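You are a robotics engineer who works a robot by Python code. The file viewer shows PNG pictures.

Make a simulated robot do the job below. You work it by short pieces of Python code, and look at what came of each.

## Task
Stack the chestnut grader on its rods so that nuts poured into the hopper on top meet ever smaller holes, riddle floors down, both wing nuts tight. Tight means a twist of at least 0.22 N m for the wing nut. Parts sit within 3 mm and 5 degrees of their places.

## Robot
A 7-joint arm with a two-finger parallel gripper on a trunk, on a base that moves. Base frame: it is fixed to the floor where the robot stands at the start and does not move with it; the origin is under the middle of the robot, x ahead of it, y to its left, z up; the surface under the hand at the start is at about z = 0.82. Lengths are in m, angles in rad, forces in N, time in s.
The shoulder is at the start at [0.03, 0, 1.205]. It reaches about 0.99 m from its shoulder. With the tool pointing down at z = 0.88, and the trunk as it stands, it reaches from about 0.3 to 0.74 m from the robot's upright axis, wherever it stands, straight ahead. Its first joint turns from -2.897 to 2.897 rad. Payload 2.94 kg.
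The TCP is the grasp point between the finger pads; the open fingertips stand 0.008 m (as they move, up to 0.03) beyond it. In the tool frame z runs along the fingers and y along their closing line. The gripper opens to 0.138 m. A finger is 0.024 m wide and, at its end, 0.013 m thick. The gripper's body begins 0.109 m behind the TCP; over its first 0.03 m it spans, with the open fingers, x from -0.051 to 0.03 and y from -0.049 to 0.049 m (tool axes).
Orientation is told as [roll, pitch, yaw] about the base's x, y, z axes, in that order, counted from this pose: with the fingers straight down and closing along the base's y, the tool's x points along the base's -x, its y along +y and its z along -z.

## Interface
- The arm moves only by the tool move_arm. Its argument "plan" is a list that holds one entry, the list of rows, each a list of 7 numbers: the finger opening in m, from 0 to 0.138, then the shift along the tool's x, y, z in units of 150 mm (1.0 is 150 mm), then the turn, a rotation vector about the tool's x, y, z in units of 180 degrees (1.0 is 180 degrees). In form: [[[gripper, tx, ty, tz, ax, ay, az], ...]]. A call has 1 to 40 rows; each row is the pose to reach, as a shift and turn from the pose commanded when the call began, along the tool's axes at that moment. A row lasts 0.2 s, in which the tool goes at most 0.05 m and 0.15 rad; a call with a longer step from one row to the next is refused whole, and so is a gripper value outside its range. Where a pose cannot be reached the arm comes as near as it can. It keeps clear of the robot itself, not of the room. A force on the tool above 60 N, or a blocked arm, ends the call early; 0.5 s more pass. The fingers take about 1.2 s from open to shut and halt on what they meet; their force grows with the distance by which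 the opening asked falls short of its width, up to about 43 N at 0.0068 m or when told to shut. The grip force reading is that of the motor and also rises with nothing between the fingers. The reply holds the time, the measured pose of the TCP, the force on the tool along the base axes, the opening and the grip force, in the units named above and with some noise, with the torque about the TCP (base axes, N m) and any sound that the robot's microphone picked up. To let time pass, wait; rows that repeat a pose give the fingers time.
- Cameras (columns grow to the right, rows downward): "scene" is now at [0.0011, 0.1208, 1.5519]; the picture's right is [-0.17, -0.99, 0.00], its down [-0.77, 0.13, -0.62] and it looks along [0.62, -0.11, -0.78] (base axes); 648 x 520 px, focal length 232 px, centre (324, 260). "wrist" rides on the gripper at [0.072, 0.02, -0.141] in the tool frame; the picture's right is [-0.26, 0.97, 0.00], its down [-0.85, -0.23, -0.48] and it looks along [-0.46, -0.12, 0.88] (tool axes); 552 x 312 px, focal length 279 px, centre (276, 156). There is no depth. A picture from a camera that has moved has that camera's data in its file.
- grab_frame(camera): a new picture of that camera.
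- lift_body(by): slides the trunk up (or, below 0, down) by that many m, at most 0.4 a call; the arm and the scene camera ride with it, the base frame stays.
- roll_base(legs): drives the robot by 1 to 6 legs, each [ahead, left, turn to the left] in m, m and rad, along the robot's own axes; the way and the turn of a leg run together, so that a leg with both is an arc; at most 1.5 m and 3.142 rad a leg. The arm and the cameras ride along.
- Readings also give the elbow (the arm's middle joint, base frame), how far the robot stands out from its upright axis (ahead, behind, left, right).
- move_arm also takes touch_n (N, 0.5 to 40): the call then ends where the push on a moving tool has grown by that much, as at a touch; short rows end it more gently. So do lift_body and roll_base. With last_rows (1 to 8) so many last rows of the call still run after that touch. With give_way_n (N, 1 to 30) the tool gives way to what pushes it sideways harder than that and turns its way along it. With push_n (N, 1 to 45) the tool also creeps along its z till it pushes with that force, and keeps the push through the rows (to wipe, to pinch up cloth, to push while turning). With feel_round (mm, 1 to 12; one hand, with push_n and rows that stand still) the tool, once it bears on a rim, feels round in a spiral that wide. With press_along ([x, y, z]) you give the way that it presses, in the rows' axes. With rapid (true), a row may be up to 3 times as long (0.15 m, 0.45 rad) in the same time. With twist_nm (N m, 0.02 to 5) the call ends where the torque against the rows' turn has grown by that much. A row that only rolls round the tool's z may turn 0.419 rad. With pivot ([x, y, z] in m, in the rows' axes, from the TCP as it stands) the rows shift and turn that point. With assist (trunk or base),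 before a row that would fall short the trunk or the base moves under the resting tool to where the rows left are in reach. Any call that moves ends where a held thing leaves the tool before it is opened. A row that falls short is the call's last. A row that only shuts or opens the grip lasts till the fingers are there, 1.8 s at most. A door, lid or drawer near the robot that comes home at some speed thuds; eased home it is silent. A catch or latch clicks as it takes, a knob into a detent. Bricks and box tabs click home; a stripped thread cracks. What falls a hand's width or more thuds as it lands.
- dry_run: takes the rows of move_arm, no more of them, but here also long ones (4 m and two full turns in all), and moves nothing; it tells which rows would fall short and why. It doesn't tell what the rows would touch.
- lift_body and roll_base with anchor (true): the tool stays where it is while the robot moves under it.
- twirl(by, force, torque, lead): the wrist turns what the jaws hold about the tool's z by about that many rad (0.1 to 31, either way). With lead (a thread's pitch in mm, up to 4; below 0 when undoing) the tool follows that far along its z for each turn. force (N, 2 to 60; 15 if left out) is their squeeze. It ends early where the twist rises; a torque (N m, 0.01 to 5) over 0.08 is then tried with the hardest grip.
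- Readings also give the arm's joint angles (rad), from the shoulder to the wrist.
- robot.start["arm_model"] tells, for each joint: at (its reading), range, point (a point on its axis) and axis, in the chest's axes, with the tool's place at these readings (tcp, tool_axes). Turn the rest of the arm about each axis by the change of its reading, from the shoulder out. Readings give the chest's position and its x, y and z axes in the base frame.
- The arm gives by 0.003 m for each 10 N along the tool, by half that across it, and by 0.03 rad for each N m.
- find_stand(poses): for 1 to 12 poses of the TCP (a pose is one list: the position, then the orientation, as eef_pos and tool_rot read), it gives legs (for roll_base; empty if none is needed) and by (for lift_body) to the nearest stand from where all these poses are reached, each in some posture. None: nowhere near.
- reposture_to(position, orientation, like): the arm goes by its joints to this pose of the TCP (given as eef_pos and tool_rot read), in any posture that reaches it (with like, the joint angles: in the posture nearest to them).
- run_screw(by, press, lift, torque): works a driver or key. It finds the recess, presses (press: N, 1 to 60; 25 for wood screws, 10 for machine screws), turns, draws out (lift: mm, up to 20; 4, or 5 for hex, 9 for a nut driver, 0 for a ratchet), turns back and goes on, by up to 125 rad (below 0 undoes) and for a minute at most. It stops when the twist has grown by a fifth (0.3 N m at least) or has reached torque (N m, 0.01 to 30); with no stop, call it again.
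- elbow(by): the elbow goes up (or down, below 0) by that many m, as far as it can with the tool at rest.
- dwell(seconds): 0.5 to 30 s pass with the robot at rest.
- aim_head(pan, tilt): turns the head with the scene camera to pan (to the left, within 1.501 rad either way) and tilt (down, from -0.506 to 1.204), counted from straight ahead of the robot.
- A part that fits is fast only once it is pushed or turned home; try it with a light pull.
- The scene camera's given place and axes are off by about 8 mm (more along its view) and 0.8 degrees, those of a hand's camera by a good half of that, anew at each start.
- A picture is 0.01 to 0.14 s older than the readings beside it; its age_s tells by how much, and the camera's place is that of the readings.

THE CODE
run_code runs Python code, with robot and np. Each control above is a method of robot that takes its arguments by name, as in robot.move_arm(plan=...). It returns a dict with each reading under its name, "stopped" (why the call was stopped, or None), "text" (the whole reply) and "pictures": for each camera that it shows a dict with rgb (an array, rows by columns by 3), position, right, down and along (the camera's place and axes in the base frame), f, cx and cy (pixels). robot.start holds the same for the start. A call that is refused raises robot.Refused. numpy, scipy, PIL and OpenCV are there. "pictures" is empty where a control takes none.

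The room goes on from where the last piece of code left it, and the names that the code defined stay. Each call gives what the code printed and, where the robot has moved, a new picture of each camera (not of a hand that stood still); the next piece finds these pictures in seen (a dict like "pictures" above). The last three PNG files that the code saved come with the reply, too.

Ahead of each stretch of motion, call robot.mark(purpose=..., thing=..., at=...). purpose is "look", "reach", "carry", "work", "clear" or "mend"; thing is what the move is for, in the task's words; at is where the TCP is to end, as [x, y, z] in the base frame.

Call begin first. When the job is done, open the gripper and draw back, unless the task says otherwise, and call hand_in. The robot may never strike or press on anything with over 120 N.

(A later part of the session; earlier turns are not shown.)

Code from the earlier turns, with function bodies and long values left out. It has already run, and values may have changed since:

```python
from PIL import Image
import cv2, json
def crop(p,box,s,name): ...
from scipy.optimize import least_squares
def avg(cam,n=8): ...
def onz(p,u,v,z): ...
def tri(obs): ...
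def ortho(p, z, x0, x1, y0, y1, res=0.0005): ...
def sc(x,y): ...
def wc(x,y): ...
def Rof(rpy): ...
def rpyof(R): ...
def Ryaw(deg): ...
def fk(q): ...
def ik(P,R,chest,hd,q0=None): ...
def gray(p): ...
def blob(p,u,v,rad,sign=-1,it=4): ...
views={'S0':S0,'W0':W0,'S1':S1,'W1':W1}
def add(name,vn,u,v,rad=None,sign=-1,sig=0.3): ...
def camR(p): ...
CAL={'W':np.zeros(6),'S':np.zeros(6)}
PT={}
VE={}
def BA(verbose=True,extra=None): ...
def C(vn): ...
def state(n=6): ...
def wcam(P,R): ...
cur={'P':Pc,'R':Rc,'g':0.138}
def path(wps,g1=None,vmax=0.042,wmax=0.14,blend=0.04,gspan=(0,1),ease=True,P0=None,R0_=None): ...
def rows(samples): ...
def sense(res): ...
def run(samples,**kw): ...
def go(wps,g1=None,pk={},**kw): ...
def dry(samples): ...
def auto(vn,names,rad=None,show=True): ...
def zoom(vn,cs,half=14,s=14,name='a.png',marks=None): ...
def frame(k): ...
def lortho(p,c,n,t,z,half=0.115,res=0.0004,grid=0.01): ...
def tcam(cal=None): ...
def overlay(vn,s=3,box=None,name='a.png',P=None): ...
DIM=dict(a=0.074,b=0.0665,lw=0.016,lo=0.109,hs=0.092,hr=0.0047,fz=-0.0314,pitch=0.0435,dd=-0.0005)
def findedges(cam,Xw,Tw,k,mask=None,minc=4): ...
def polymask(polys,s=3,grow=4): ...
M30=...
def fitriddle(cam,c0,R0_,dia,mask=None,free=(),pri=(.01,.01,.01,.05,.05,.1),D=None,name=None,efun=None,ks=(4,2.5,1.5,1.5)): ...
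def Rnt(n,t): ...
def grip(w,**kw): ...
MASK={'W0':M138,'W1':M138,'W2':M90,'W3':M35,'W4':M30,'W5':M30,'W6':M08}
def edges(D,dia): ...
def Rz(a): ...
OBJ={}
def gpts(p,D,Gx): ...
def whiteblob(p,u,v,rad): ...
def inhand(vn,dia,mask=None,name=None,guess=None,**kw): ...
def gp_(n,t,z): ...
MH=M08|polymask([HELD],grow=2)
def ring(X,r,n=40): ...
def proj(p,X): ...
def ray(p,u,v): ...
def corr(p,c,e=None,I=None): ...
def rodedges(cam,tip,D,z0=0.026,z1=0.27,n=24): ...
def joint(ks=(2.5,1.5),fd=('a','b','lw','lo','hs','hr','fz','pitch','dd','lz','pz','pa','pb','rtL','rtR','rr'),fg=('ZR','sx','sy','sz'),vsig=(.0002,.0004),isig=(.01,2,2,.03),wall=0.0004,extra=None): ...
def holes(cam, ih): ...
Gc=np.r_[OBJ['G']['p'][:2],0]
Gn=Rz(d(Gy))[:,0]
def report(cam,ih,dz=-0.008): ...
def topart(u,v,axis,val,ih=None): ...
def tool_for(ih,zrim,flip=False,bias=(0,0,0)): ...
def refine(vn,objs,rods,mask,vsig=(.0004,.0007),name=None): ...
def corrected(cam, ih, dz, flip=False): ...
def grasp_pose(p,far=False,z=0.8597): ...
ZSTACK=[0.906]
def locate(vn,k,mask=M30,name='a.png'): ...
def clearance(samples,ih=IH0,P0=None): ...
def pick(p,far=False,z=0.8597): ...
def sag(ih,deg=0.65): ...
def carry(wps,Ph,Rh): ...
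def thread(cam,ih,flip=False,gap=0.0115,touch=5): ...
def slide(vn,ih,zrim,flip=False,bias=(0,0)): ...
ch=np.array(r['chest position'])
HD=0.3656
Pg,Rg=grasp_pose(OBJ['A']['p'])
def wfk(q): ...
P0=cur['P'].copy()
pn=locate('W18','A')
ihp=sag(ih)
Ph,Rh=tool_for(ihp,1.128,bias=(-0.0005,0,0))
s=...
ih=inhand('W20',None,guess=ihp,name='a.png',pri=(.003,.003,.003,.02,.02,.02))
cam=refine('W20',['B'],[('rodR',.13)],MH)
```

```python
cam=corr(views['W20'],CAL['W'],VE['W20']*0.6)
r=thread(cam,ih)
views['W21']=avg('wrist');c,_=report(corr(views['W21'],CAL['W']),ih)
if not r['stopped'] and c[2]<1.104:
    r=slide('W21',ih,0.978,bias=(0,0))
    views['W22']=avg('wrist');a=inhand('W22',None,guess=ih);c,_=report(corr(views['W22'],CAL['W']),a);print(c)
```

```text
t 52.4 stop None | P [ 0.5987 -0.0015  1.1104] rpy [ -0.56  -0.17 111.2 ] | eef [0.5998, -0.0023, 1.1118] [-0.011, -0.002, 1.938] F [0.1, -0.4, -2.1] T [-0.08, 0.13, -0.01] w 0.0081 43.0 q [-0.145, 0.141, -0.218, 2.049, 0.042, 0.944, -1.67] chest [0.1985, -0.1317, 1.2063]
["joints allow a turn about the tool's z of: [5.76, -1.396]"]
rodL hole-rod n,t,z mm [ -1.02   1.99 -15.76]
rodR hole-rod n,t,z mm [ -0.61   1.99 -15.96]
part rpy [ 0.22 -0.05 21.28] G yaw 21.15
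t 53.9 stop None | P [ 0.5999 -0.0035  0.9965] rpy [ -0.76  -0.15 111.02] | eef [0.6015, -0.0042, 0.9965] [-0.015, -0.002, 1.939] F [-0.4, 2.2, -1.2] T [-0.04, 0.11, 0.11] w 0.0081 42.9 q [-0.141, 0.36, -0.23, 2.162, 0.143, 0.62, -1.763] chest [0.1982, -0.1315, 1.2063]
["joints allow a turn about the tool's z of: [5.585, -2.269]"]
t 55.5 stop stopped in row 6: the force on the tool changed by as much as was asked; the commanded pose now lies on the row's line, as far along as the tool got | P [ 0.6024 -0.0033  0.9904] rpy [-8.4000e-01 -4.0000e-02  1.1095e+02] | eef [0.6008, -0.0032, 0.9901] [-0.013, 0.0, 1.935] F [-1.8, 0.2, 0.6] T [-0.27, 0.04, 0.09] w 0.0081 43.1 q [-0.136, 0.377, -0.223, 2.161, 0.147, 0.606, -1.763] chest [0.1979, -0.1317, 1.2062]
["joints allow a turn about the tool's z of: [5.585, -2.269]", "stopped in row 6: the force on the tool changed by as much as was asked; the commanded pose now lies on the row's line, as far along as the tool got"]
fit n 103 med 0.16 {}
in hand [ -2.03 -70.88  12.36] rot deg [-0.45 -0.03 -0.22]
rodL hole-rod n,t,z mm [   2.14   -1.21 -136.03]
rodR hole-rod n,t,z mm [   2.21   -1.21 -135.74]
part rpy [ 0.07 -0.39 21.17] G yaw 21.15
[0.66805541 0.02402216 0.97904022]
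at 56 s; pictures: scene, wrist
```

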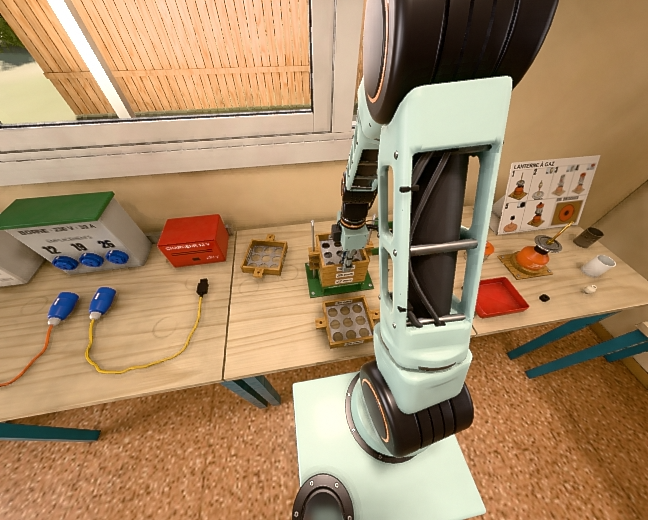

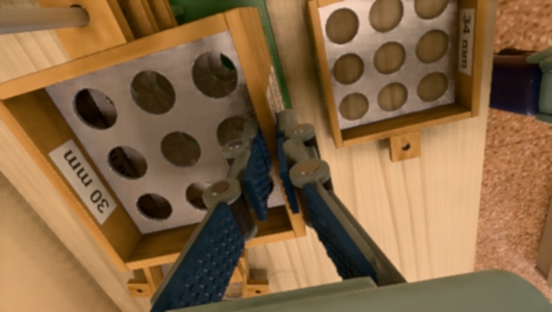

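```python
ZSTACK.append(0.9785)
Pg,Rg=grasp_pose(OBJ['B']['p']);PgE,RgE=grasp_pose(OBJ['E']['p'],far=True);print(Pg,PgE,np.degrees(rpyof(RgE)))
Hn=Rz(HD)[:,0]
for b in(0,0.06,0.075,0.09):
    c_=ch-b*Hn
    for P_,R_,q0 in((Pg,Rg,[0,.6,0,2.3,0,.2,-1.5]),(Pg+[0,0,.06],Rg,[0,.6,0,2.3,0,.2,-1.5]),(Pg+[0,0,.2],Rg,[0,.2,0,2.3,0,.5,-1.5]),(PgE,RgE,[-.25,1.2,0,1,0,.9,-2.6])):
        q,e=ik(P_,R_,c_,HD,np.array(q0,float));print(b,q.round(2),round(e,4))
print(robot.find_stand(poses=[Pg.tolist()+rpyof(Rg).tolist(),(Pg+[0,0,.06]).tolist()+rpyof(Rg).tolist()])['text'])
```

```text
[ 0.41694301 -0.06437311  0.8597    ] [0.69551264 0.25548926 0.8597    ] [   0.           0.        -173.7873399]
0 [ 0.08  0.65  0.01  2.57 -0.42  0.02 -1.22] 0.0412
0 [ 0.26  0.4   0.2   2.57 -0.26  0.3  -1.38] 0.05
0 [-0.01 -0.21 -0.07  2.57 -0.02  0.83 -1.62] 0.0251
0 [-0.31  1.06  0.    1.3  -0.01  0.79 -2.57] 0.0
0.06 [ 0.05  0.61 -0.    2.56 -0.06 -0.02 -1.56] 0.0
0.06 [ 0.09  0.38  0.04  2.57 -0.08  0.21 -1.55] 0.0057
0.06 [ 0.02 -0.1  -0.03  2.5  -0.    0.74 -1.62] 0.0
0.06 [-0.28  1.22  0.01  0.94 -0.01  0.98 -2.6 ] 0.0
0.075 [ 0.05  0.61  0.    2.51 -0.06  0.02 -1.56] 0.0
0.075 [ 0.07  0.39  0.02  2.54 -0.04  0.21 -1.59] 0.0
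0.075 [ 0.02 -0.06 -0.03  2.46 -0.    0.74 -1.62] 0.0
0.075 [-0.28  1.28  0.01  0.82 -0.01  1.05 -2.6 ] 0.0
0.09 [ 0.05  0.62  0.01  2.47 -0.06  0.05 -1.56] 0.0
0.09 [ 0.06  0.4   0.02  2.5  -0.03  0.24 -1.59] 0.0
0.09 [ 0.02 -0.02 -0.02  2.42 -0.    0.74 -1.62] 0.0
0.09 [-0.27  1.35  0.    0.67 -0.    1.12 -2.61] 0.0
legs: [[-0.075, 0.0, 0.0]]
by: 0.0
at 56 s; pictures: scene, wrist
```

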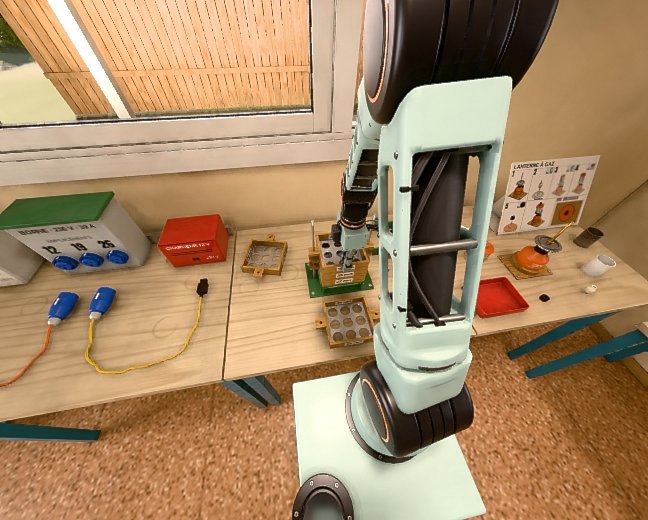

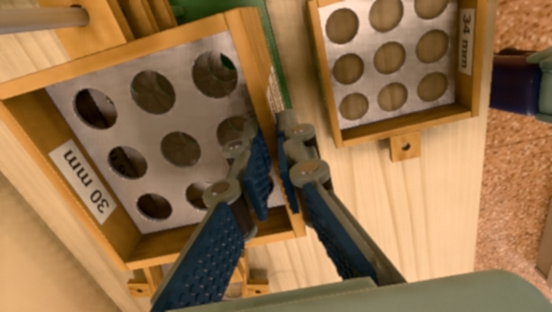

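```python
print('shelf behind',onz(C('W7'),1550/3,770/3,0),onz(C('W7'),1650/3,320/3,0))
def release(up=0.05,then=None,g=0.028):
    P0=cur['P'].copy();s=[(g,P0,cur['R'])];cur['g']=g
    return s+path([(P0+[0,0,up],cur['R'])]+(then or []),0.03,blend=0.02,vmax=0.04)
robot.mark(purpose='clear',thing='30 mm riddle',at=(cur['P']+[0,0,0.052]).round(4).tolist())
r=run(release(0.052))
robot.mark(purpose='reach',thing='34 mm riddle',at=Pg.round(4).tolist())
r=robot.roll_base(legs=[[-0.08,0,0]]);sense(r);ch=np.array(r['chest position']);print(r['robot x, y, heading'])
s=path([(Pg+[0,0,0.11]+0.015*Gn,Rg),(Pg+[0,0,0.052],Rg)],0.03,blend=0.025);dry(s)
```

```text
shelf behind [-1.14717526  1.215001    0.        ] [-0.77852981  0.21339073  0.        ]
t 57.4 stop None | P [ 0.6022 -0.0044  1.0419] rpy [ -0.51  -0.21 110.92] | eef [0.6028, -0.0046, 1.0405] [-0.01, -0.003, 1.933] F [-0.4, 0.7, 0.6] T [-0.02, 0.01, 0.01] w 0.0287 0.1 q [-0.15, 0.271, -0.241, 2.122, 0.098, 0.75, -1.723] chest [0.1982, -0.1318, 1.2063]
["joints allow a turn about the tool's z of: [5.585, -1.396]"]
t 58.7 stop None | P [ 0.5288 -0.0336  1.04  ] rpy [ -0.5   -0.16 110.73] | eef [0.528, -0.0322, 1.0421] [-0.01, -0.003, 1.933] F [0.4, 0.1, 0.6] T [0.02, -0.01, -0.01] w 0.0287 0.2 q [-0.148, 0.271, -0.241, 2.121, 0.098, 0.752, -1.723] chest [0.1241, -0.161, 1.2062]
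[0.1262, -0.1625, 0.363]
every row is in reach
at 59 s; pictures: scene, wrist
```

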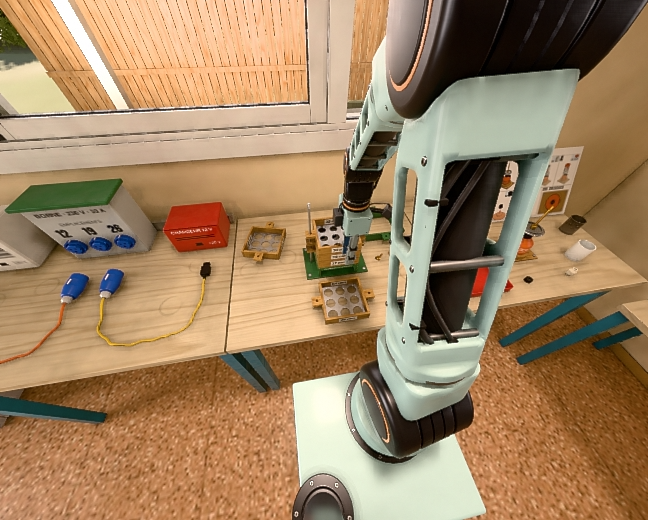

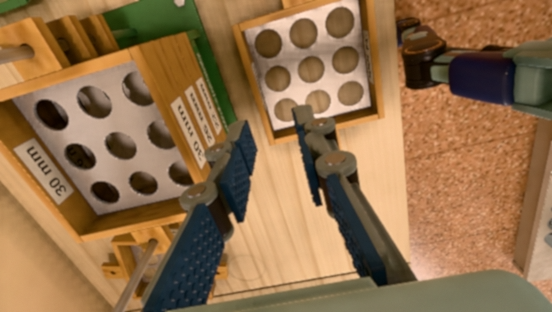

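```python
views['W23']=avg('wrist');MASK['W23']=M30
r=run(s)
pn=locate('W24','B')
assert np.linalg.norm(pn[:2]-OBJ['B']['p'][:2])<0.005
r=pick(pn,z=0.8605)
views['W25']=avg('wrist');ih=inhand('W25',.034,name='a.png')
```

```text
t 60.4 stop None | P [ 0.4153 -0.0651  0.9129] rpy [ 8.0000e-02 -1.6000e-01  1.1126e+02] | eef [0.4145, -0.0657, 0.9133] [0.003, -0.003, 1.941] F [0.2, -0.5, -0.1] T [0.02, -0.01, 0.01] w 0.0287 0.1 q [-0.04, 0.414, -0.101, 2.532, 0.215, 0.202, -1.838] chest [0.1238, -0.161, 1.2062]
["joints allow a turn about the tool's z of: [5.934, -2.618]"]
fit n 245 med 0.19 {}
B [ 0.4845 -0.0376  0.8484] [-0.08  0.   21.08] was [ 0.4832 -0.0388] 21.1
t 62.5 stop None | P [ 0.4177 -0.0622  0.8615] rpy [  0.14   0.33 111.32] | eef [0.4175, -0.0623, 0.861] [0.004, 0.006, 1.941] F [0.1, 0.2, -0.3] T [0.24, 0.08, 0.01] w 0.0077 42.5 q [0.014, 0.606, -0.028, 2.496, 0.229, 0.044, -1.843] chest [0.1239, -0.1611, 1.2062]
["joints allow a turn about the tool's z of: [5.934, -2.793]"]
fit n 207 med 0.29 {}
in hand [  0.83 -70.49  12.68] rot deg [ 0.24 -0.1   0.08]
at 63 s; pictures: scene, wrist, a.png
```

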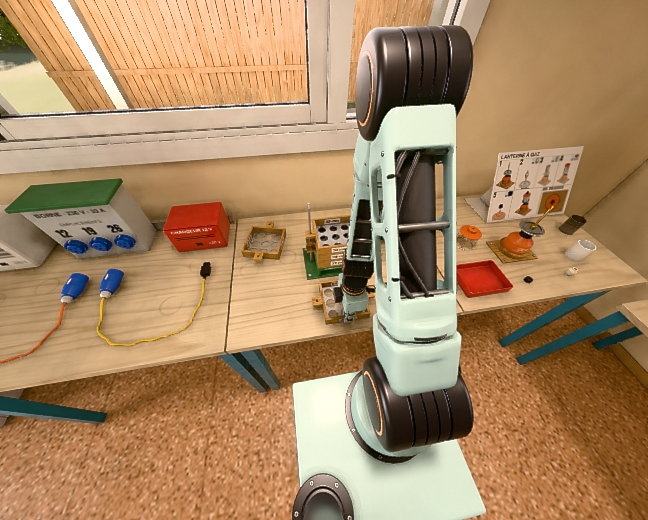

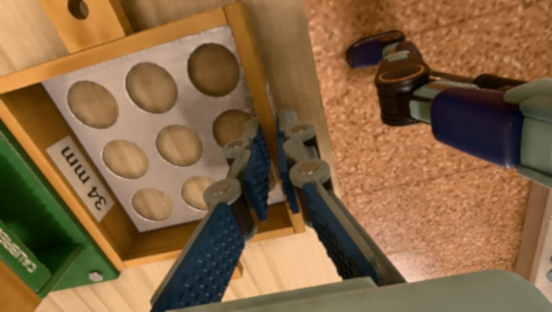

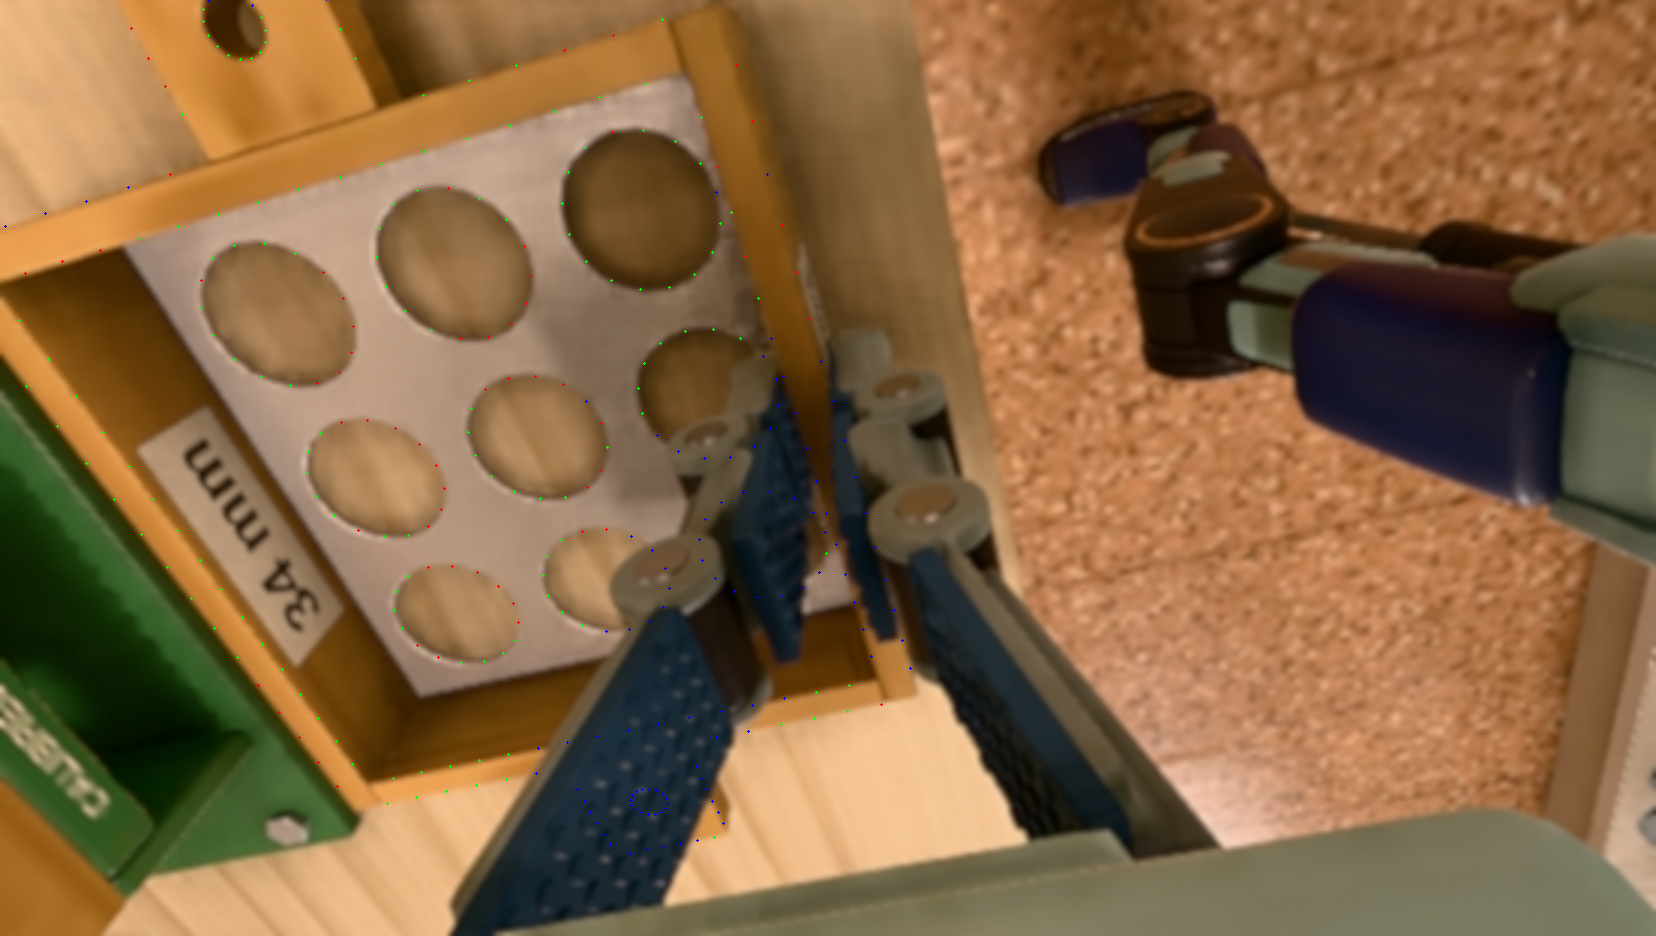

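```python
# reference line: near edge of the base plate, from the views already refined
def lineedges(p,q,n=30): p=np.array(p);q=np.array(q);return p+np.linspace(0,1,n)[:,None]*(q-p),np.tile((q-p)/np.linalg.norm(q-p),(n,1))
for vn in('W1','W2','W7','W8','W15','W20'):
    cam=C(vn);X,Tn=lineedges(gp_(-0.0775,-0.11,0.818),gp_(-0.0775,0.11,0.818),40);m,nn,ok=findedges(cam,X,Tn,3,MASK.get(vn,MH),minc=15)
    v=[(onz(cam,*a,0.818)-Gc)@Gn for a in m[ok]];print(vn,len(v),np.round(np.percentile(v,[20,50,80])*1e3,2) if v else '')
ihp=sag(ih,0.8)
Ph,Rh=tool_for(ihp,1.128,bias=(0,0,0))
robot.mark(purpose='carry',thing='34 mm riddle',at=gp_(-0.071,0,1.026).round(4).tolist())
s=carry([(cur['P']+[0,0,0.05],cur['R']),(gp_(-0.245,0.003,1.04),Rh),(gp_(-0.165,0,1.195),Rh)],Ph,Rh)
print([( ((P-Gc)@Gn).round(3),P[2].round(3)) for g_,P,R in s])
```

```text
W1 37 [-80.9  -80.56 -80.32]
W2 16 [-80.77 -80.69 -80.63]
W7 30 [-80.95 -80.73 -80.56]
W8 28 [-80.77 -80.61 -80.44]
W15 25 [-80.76 -74.1  -73.76]
W20 18 [-80.54 -77.04 -73.17]
clear 0.021
[(np.float64(-0.262), np.float64(0.884)), (np.float64(-0.26), np.float64(0.924)), (np.float64(-0.255), np.float64(0.963)), (np.float64(-0.25), np.float64(1.003)), (np.float64(-0.241), np.float64(1.042)), (np.float64(-0.225), np.float64(1.079)), (np.float64(-0.207), np.float64(1.115)), (np.float64(-0.188), np.float64(1.15)), (np.float64(-0.166), np.float64(1.183)), (np.float64(-0.128), np.float64(1.187)), (np.float64(-0.088), np.float64(1.179)), (np.float64(-0.071), np.float64(1.175)), (np.float64(-0.071), np.float64(1.161)), (np.float64(-0.071), np.float64(1.149)), (np.float64(-0.071), np.float64(1.141))]
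at 63 s; pictures: none, as the robot has not moved
```

```python
r=run(s)
def refine2(vn,ztop,mask,vsig=(.0007,.0008),rods=('rodR',),name='a.png',extra=()):
    x=np.zeros(6)
    L=[lineedges(gp_(-0.0807,-0.11,0.818),gp_(-0.0807,0.11,0.818),40)+(.6,15),lineedges(gp_(-0.067,-0.06,ztop),gp_(-0.067,0.06,ztop),16)+(2.,10),lineedges(gp_(-0.06,-0.067,ztop),gp_(0.06,-0.067,ztop),16)+(2.,10)]+list(extra)
    for kk in(2.5,1.5):
        cam=corr(views[vn],CAL['W'],x);M=[]
        for Xw,Tw,sg,mc in L+[(*rodedges(cam,PT[k],DIM,z0=0.005,z1=PT[k][2]-ztop-0.008),.4,4) for k in rods]:
            m,nn,ok=findedges(cam,Xw,Tw,kk,mask,minc=mc);M.append((Xw[ok],m[ok],nn[ok],np.full(ok.sum(),sg)))
        Xw,m,nn,sg=[np.concatenate(a) for a in zip(*M)]
        def f(x):
            e=((proj(corr(views[vn],CAL['W'],x),Xw)-m)*nn).sum(1);return np.r_[np.sign(e)*np.sqrt(np.log1p((e/.5)**2))*.5/sg,x/np.r_[[vsig[0]]*3,[vsig[1]]*3]]
        x=least_squares(f,x,x_scale=.001).x
    VE[vn]=x;print('view err',(x*1e3).round(2),'n',[len(a[0]) for a in M]);cam=C(vn)
    im=np.array(Image.fromarray(cam['rgb']).crop((0,0,330,156)).resize((330*5,156*5),Image.BICUBIC))
    for u,v in proj(cam,Xw)*5: cv2.circle(im,(int(u),int(v)),2,(255,0,255),-1)
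    Image.fromarray(im).save(name);return cam
views['W26']=avg('wrist');ih=inhand('W26',None,guess=ihp,pri=(.003,.003,.003,.02,.02,.02))
report(corr(views['W26'],CAL['W']),ih)
cam=refine2('W26',ZSTACK[-1],MH);report(cam,ih)
```

```text
t 66.0 stop None | P [ 0.6012 -0.0037  1.1405] rpy [ -0.42  -0.12 111.24] | eef [0.6014, -0.0031, 1.1401] [-0.009, -0.002, 1.941] F [-0.2, 0.4, -2.4] T [-0.05, 0.16, -0.01] w 0.0077 42.5 q [-0.173, 0.321, -0.274, 1.721, 0.099, 1.107, -1.709] chest [0.1241, -0.1611, 1.2059]
["joints allow a turn about the tool's z of: [5.411, -1.396]"]
fit n 101 med 0.13 {}
in hand [  0.69 -71.    13.88] rot deg [-0.29 -0.46 -0.11]
rodL hole-rod n,t,z mm [ 0.58 -3.43 12.9 ]
rodR hole-rod n,t,z mm [ 1.22 -3.42 11.55]
part rpy [ 0.58 -0.13 21.35] G yaw 21.15
view err [ 0.11  0.21  0.15 -0.03  0.39 -0.01] n [28, 0, 0, 36]
rodL hole-rod n,t,z mm [ 0.47 -3.12 12.86]
rodR hole-rod n,t,z mm [ 1.14 -3.11 11.49]
part rpy [ 0.59 -0.11 21.36] G yaw 21.15
at 66 s; pictures: scene, wrist, a.png
```

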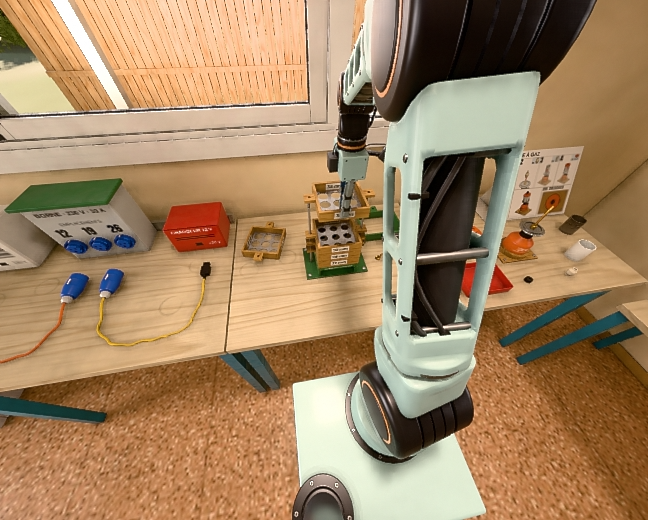

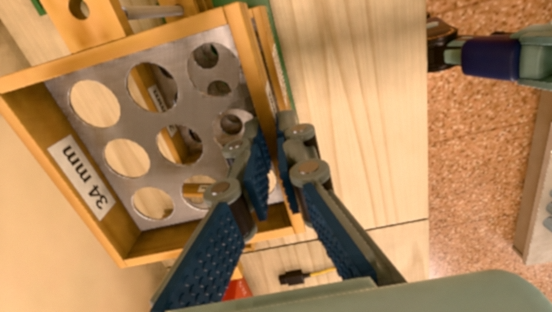

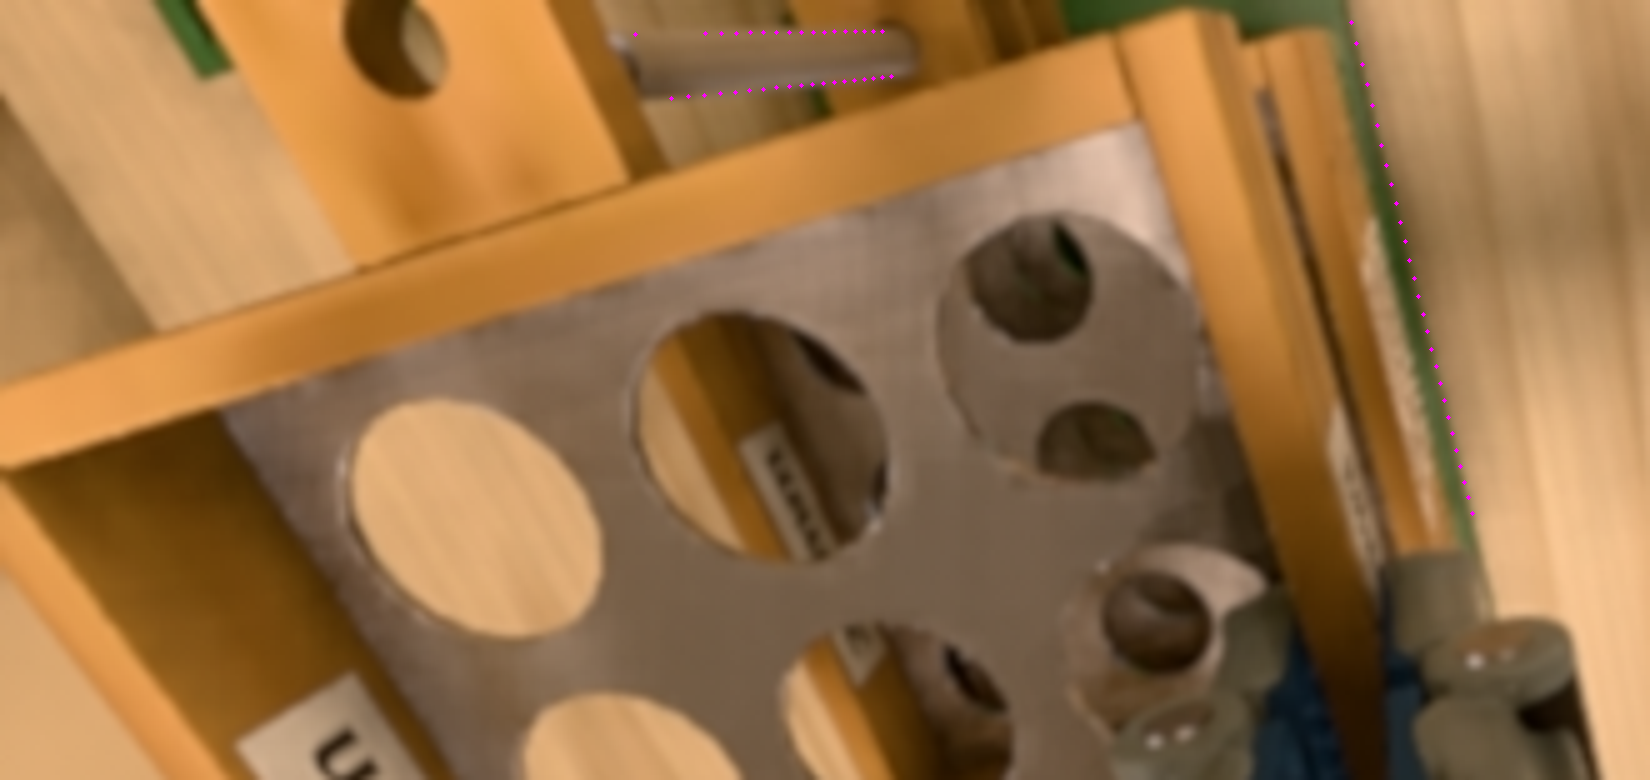

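```python
r=thread(cam,ih)
views['W27']=avg('wrist');c,_=report(corr(views['W27'],CAL['W']),ih)
def slide2(vn,ih,zrim):
    # the rods already guide it: go straight down from where the hand is
    c,_=holes(corr(views[vn],CAL['W']),ih)
    r=go([(cur['P']+[0,0,zrim+0.006-c[2]],cur['R'])],0.0,pk=dict(vmax=0.022))
    if r['stopped'] or np.linalg.norm(r['contact_force'])>12: return r
    P0=cur['P'].copy()
    return run([(0.0,P0+[0,0,-z],cur['R']) for z in(0.003,0.005,0.007,0.009,0.011,0.013)],touch_n=8)
if not r['stopped'] and c[2]<1.104:
    r=slide2('W27',ih,1.0145)
    views['W28']=avg('wrist');a=inhand('W28',None,guess=ih);c,_=report(corr(views['W28'],CAL['W']),a);print(c)
```

```text
t 67.7 stop None | P [ 0.5982 -0.0017  1.1122] rpy [-6.0000e-01 -2.0000e-02  1.1079e+02] | eef [0.5991, 0.0012, 1.1135] [-0.014, 0.0, 1.93] F [0.8, -0.1, -2.5] T [-0.08, 0.12, 0.04] w 0.0077 43.4 q [-0.176, 0.342, -0.265, 1.773, 0.105, 1.026, -1.695] chest [0.1241, -0.161, 1.2059]
["joints allow a turn about the tool's z of: [5.411, -1.396]"]
rodL hole-rod n,t,z mm [ -0.72  -1.1  -15.3 ]
rodR hole-rod n,t,z mm [ -1.53  -1.09 -16.32]
part rpy [ 0.48 -0.31 20.9 ] G yaw 21.15
t 69.1 stop None | P [5.9910e-01 1.0000e-03 1.0345e+00] rpy [ -0.7   -0.16 110.75] | eef [0.5984, -0.0009, 1.0348] [-0.013, -0.002, 1.931] F [0.3, 0.4, -2.0] T [0.0, 0.14, 0.08] w 0.0077 42.4 q [-0.145, 0.454, -0.232, 1.859, 0.141, 0.833, -1.726] chest [0.1242, -0.161, 1.2059]
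["joints allow a turn about the tool's z of: [5.411, -2.269]"]
t 70.9 stop stopped in row 6: the force on the tool changed by as much as was asked; the commanded pose now lies on the row's line, as far along as the tool got | P [5.9830e-01 6.0000e-04 1.0275e+00] rpy [ -0.66   0.29 110.91] | eef [0.5994, 0.0, 1.0274] [-0.012, 0.005, 1.933] F [0.6, 0.3, 0.6] T [0.1, 0.15, 0.12] w 0.0077 42.8 q [-0.147, 0.466, -0.23, 1.864, 0.136, 0.813, -1.721] chest [0.1238, -0.1611, 1.2059]
["joints allow a turn about the tool's z of: [5.411, -2.269]", "stopped in row 6: the force on the tool changed by as much as was asked; the commanded pose now lies on the row's line, as far along as the tool got"]
fit n 94 med 0.14 {}
in hand [  0.66 -71.06  14.05] rot deg [-0.55 -0.3  -0.15]
rodL hole-rod n,t,z mm [ 2.000e-02  1.090e+00 -1.009e+02]
rodR hole-rod n,t,z mm [  -0.25    1.09 -100.43]
part rpy [ 2.000e-02 -1.100e-01  2.107e+01] G yaw 21.15
[0.66512394 0.02536189 1.01425758]
at 71 s; pictures: scene, wrist
```

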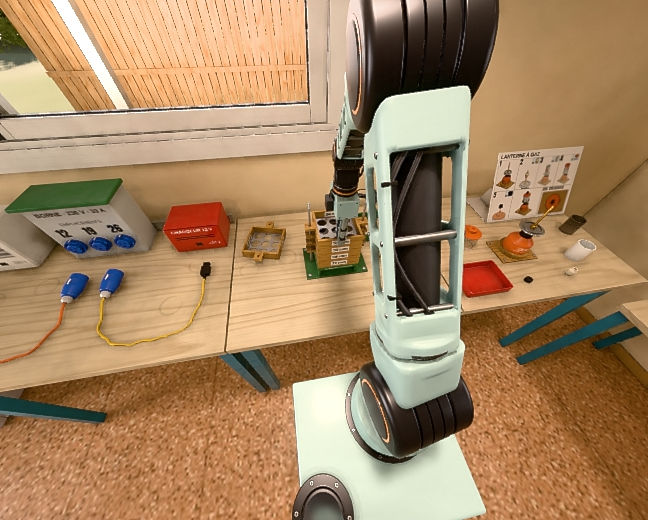

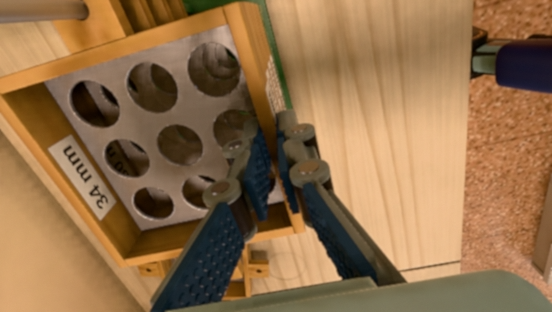

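```python
ZSTACK.append(1.0143);HD=0.363;ch=np.array(r['chest position'])
def segd(a,b,k):
    A=a+np.linspace(0,1,30)[:,None]*(b-a);tip=PT[k];dz=np.maximum(A[:,2]-tip[2],0);return np.sqrt(((A[:,:2]-tip[:2])**2).sum(1)+dz**2).min()
def armclear(samples,q):
    out=[]
    for g_,P,R in samples:
        q,e=ik(P,R,ch,HD,np.array(q));p,Rr,pts=wfk(q)
        fa=min(segd(pts[4],pts[5],k) for k in('rodL','rodR'));hb=min(segd(pts[5],P-0.109*R[:,2],k) for k in('rodL','rodR'))
        fi=min(segd(P-0.109*R[:,2],P+0.03*R[:,2],k) for k in('rodL','rodR'));cm=min(segd(P+R@[.03,.02,-.15],P+R@[.1,.02,-.15],k) for k in('rodL','rodR'))
        out.append([fa,hb,fi,cm,e,q[1],q[6]])
    out=np.array(out);print('min dist forearm,hand,fingers,camera',out[:,:4].min(0).round(3),'ik err',out[:,4].max().round(4),'q2',out[:,5].min().round(2),out[:,5].max().round(2),'q7',out[:,6].min().round(2),out[:,6].max().round(2));return q
PgE,RgE=grasp_pose(OBJ['E']['p'],far=True)
gk=cur['g']
s=release(0.06,[(gp_(-0.085,0.17,1.09),Ryaw(140)),(gp_(0.07,0.225,1.05),Ryaw(180)),(PgE+[0,0,0.11],RgE),(PgE+[0,0,0.052],RgE)])
print(len(s));armclear(s+[(0,PgE,RgE)],r['joint angles']);dry(s+[(0.03,PgE+[0,0,0.02],RgE),(0.03,PgE,RgE)])
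```

```text
17
min dist forearm,hand,fingers,camera [0.116 0.119 0.078 0.117] ik err 0.0 q2 0.36 1.3 q7 -2.57 -1.7
every row is in reach
at 71 s; pictures: scene, wrist
```

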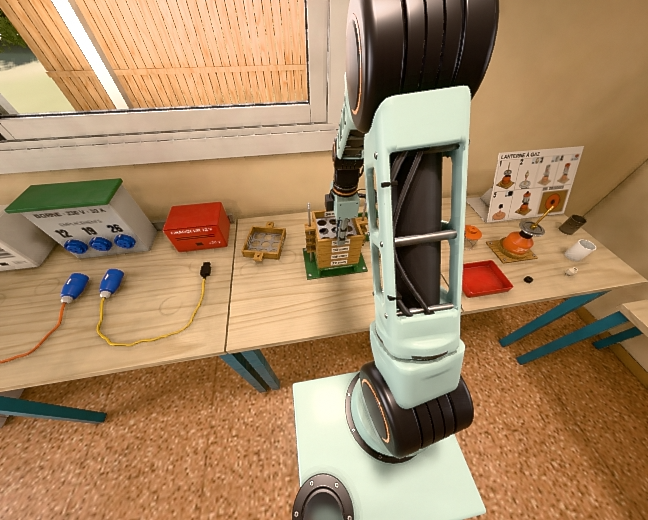

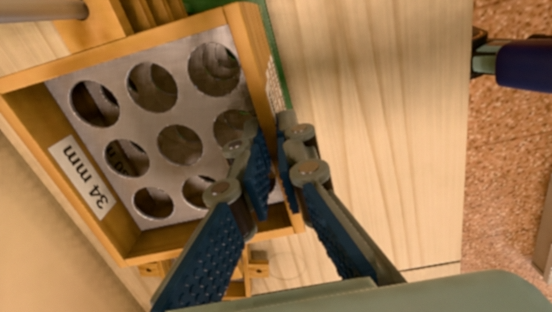

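```python
robot.mark(purpose='clear',thing='34 mm riddle',at=cur['P'].round(4).tolist())
r=run(s[:1])
robot.mark(purpose='reach',thing='38 mm riddle',at=PgE.round(4).tolist())
r=run(s[1:])
OBJ['E']['p'][2]+=np.pi
pn=locate('W29','E')
```

```text
t 71.4 stop None | P [5.9840e-01 6.0000e-04 1.0275e+00] rpy [ -0.63   0.28 110.92] | eef [0.5994, -0.0001, 1.0274] [-0.012, 0.005, 1.933] F [0.0, 0.7, -0.6] T [0.02, 0.0, 0.01] w 0.028 1.3 q [-0.147, 0.468, -0.23, 1.864, 0.136, 0.815, -1.721] chest [0.1238, -0.1611, 1.2059]
['mean force: [0.22, 0.12, 0.27]', "joints allow a turn about the tool's z of: [5.411, -2.269]"]
t 75.1 stop None | P [0.6987 0.2584 0.9123] rpy [-3.4000e-01  7.0000e-02 -1.7395e+02] | eef [0.6984, 0.2581, 0.9134] [-0.004, -0.001, -3.039] F [-0.3, 0.3, 0.4] T [-0.01, -0.04, -0.02] w 0.0291 0.2 q [-0.23, 1.216, 0.119, 0.787, -0.119, 1.141, -2.56] chest [0.1231, -0.1619, 1.2048]
["joints allow a turn about the tool's z of: [5.934, -0.524]"]
fit n 238 med 0.14 {}
E [0.6886 0.3245 0.8485] [-1.300e-01  1.000e-02  9.615e+01] was [0.6878 0.3261] 96.21
at 75 s; pictures: scene, wrist, a.png
```

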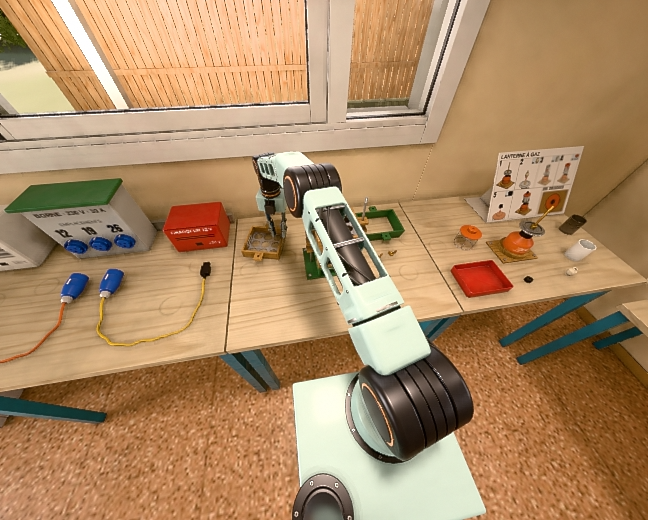

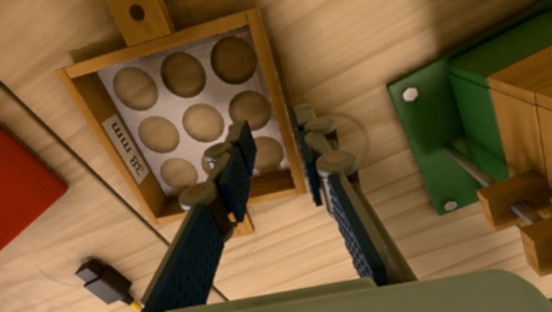

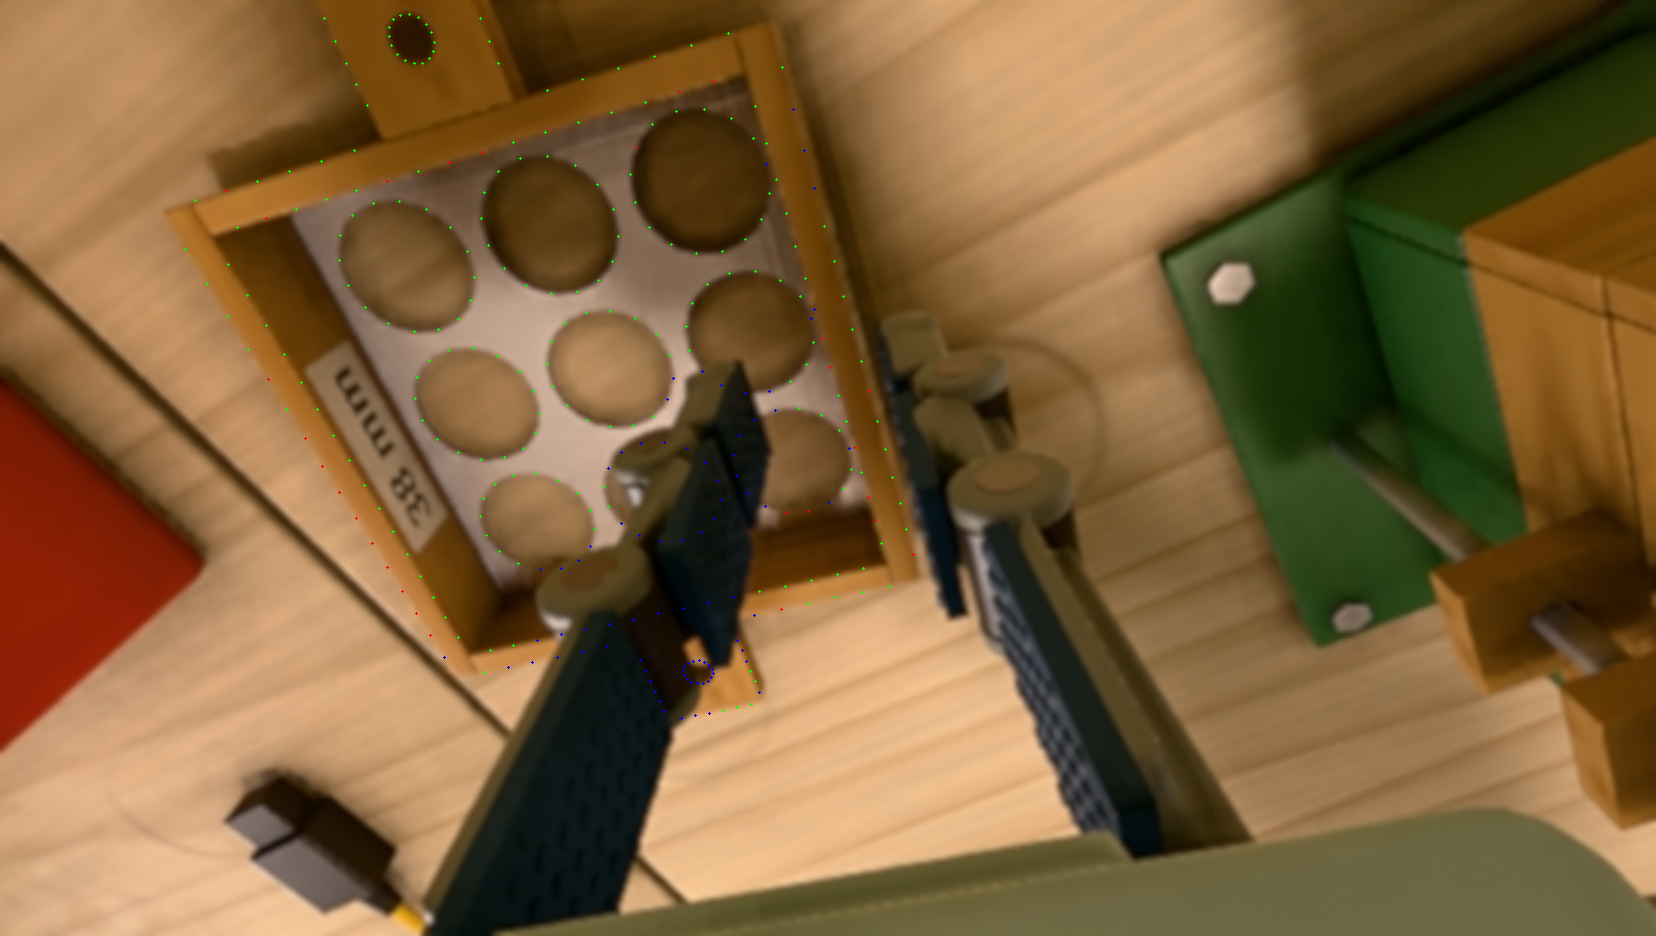

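```python
r=pick(pn,z=0.8605)
views['W30']=avg('wrist');ih=inhand('W30',.038,name='a.png')
ihp=sag(ih,0.7)
Ph,Rh=tool_for(ihp,1.128,bias=(0,0,0))
s=carry([(cur['P']+[0,0,0.06],cur['R']),(gp_(0.05,0.215,1.08),Ryaw(172)),(gp_(0.0,0.18,1.20),Ryaw(152)),(gp_(-0.06,0.04,1.19),Ryaw(116))],Ph,Rh)
armclear(s,r['joint angles']);dry(s)
```

```text
t 76.8 stop None | P [0.693  0.254  0.8612] rpy [ 2.2000e-01 -5.0000e-02 -1.7408e+02] | eef [0.694, 0.2526, 0.8605] [0.003, -0.001, -3.04] F [-0.7, 0.5, 0.9] T [-0.07, 0.02, 0.02] w 0.0079 43.2 q [-0.23, 1.283, 0.115, 0.805, -0.131, 1.061, -2.552] chest [0.1232, -0.1618, 1.2048]
["joints allow a turn about the tool's z of: [5.934, -0.524]"]
fit n 208 med 0.16 {}
in hand [  1.49 -70.76  12.22] rot deg [ 0.17 -0.   -0.08]
clear 0.02
min dist forearm,hand,fingers,camera [0.13  0.141 0.069 0.14 ] ik err 0.0 q2 0.28 1.24 q7 -2.55 -1.66
every row is in reach
at 77 s; pictures: scene, wrist, a.png
```

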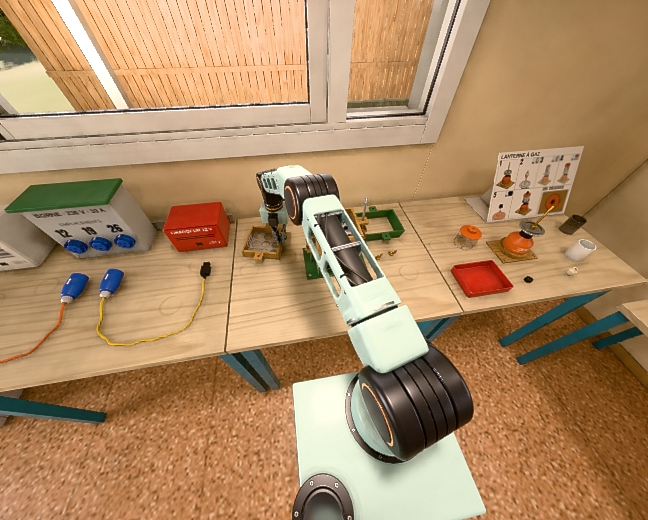

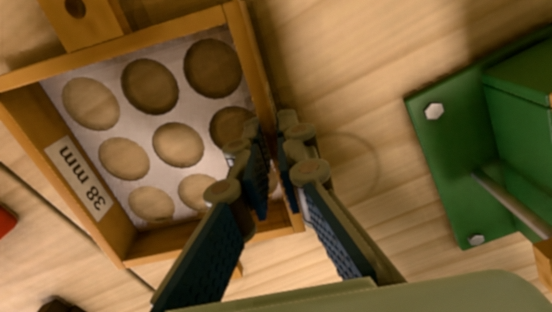

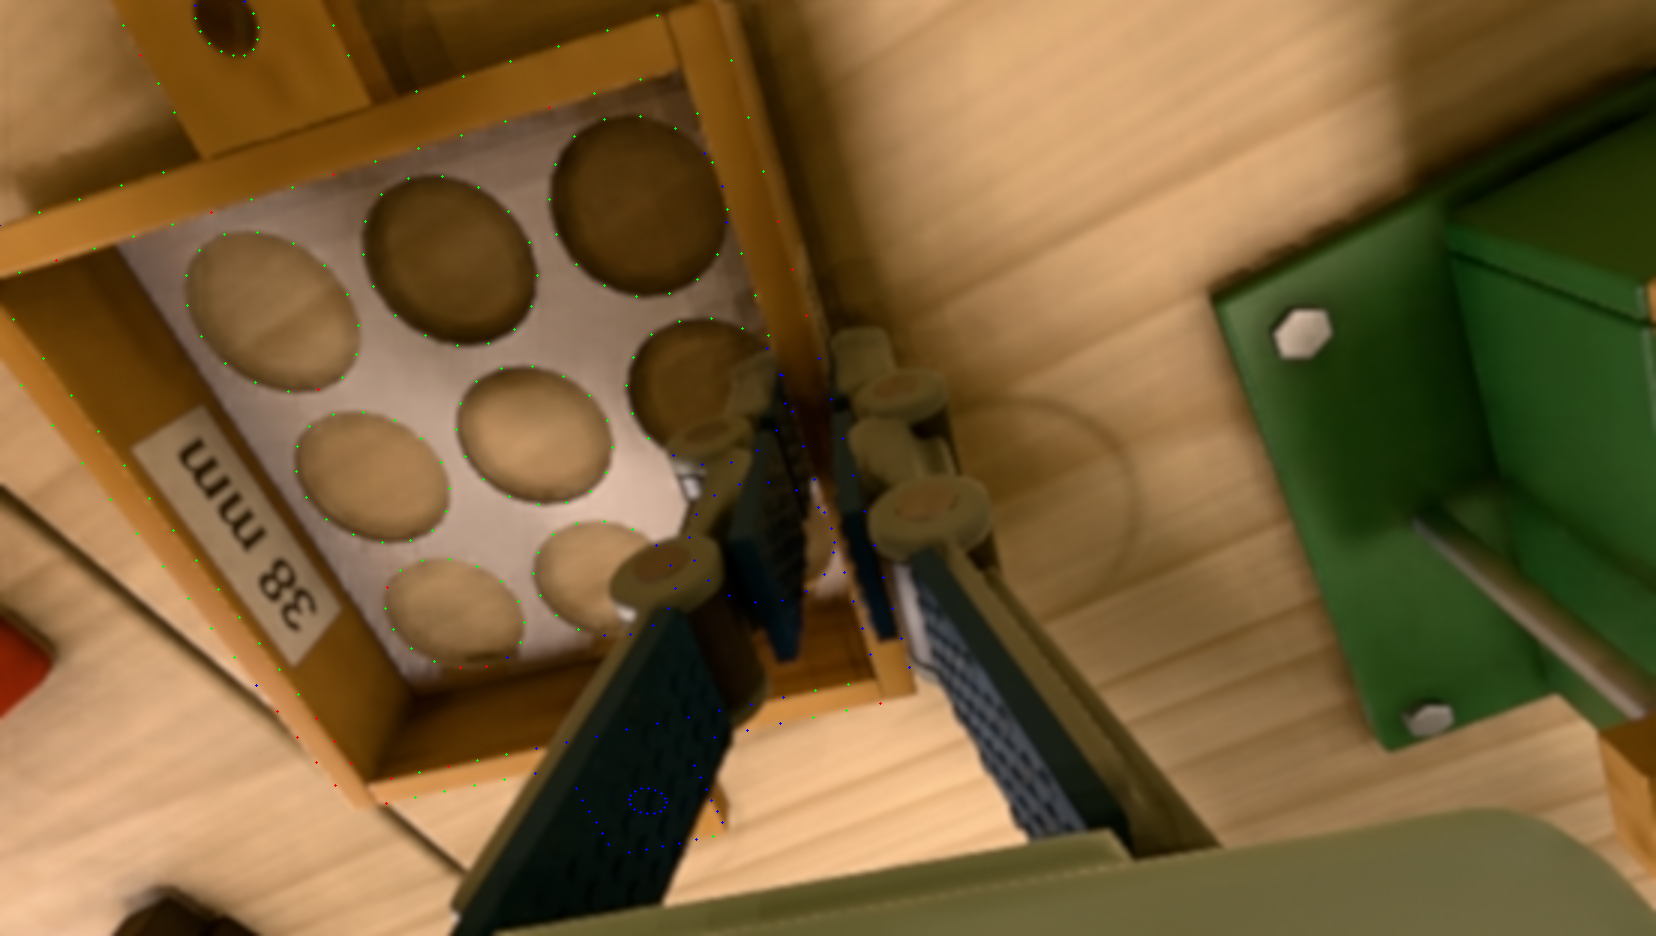

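```python
robot.mark(purpose='carry',thing='38 mm riddle',at=gp_(-0.071,0,1.063).round(4).tolist())
r=run(s)
views['W31']=avg('wrist');ih=inhand('W31',None,guess=ihp,pri=(.003,.003,.003,.02,.02,.02))
report(corr(views['W31'],CAL['W']),ih)
cam=refine2('W31',ZSTACK[-1],MH);report(cam,ih)
```

```text
t 80.9 stop None | P [ 0.6018 -0.0049  1.1386] rpy [ -0.41  -0.42 111.24] | eef [0.6, -0.0051, 1.1393] [-0.007, -0.006, 1.941] F [-0.8, -0.9, -1.1] T [-0.05, 0.1, 0.0] w 0.0079 43.0 q [-0.12, 0.318, -0.215, 1.723, 0.082, 1.103, -1.698] chest [0.1232, -0.1619, 1.2053]
["joints allow a turn about the tool's z of: [5.411, -1.396]"]
fit n 101 med 0.14 {}
in hand [  1.41 -70.85  12.97] rot deg [-0.31 -0.09 -0.11]
rodL hole-rod n,t,z mm [ 0.56 -5.46 11.75]
rodR hole-rod n,t,z mm [ 1.18 -5.45 10.63]
part rpy [ 0.51 -0.11 21.34] G yaw 21.15
view err [1.05 0.13 0.12 0.14 0.85 0.1 ] n [28, 0, 0, 26]
rodL hole-rod n,t,z mm [-0.58 -4.98 11.64]
rodR hole-rod n,t,z mm [ 0.1  -4.97 10.5 ]
part rpy [ 0.51 -0.06 21.36] G yaw 21.15
at 81 s; pictures: scene, wrist, a.png
```

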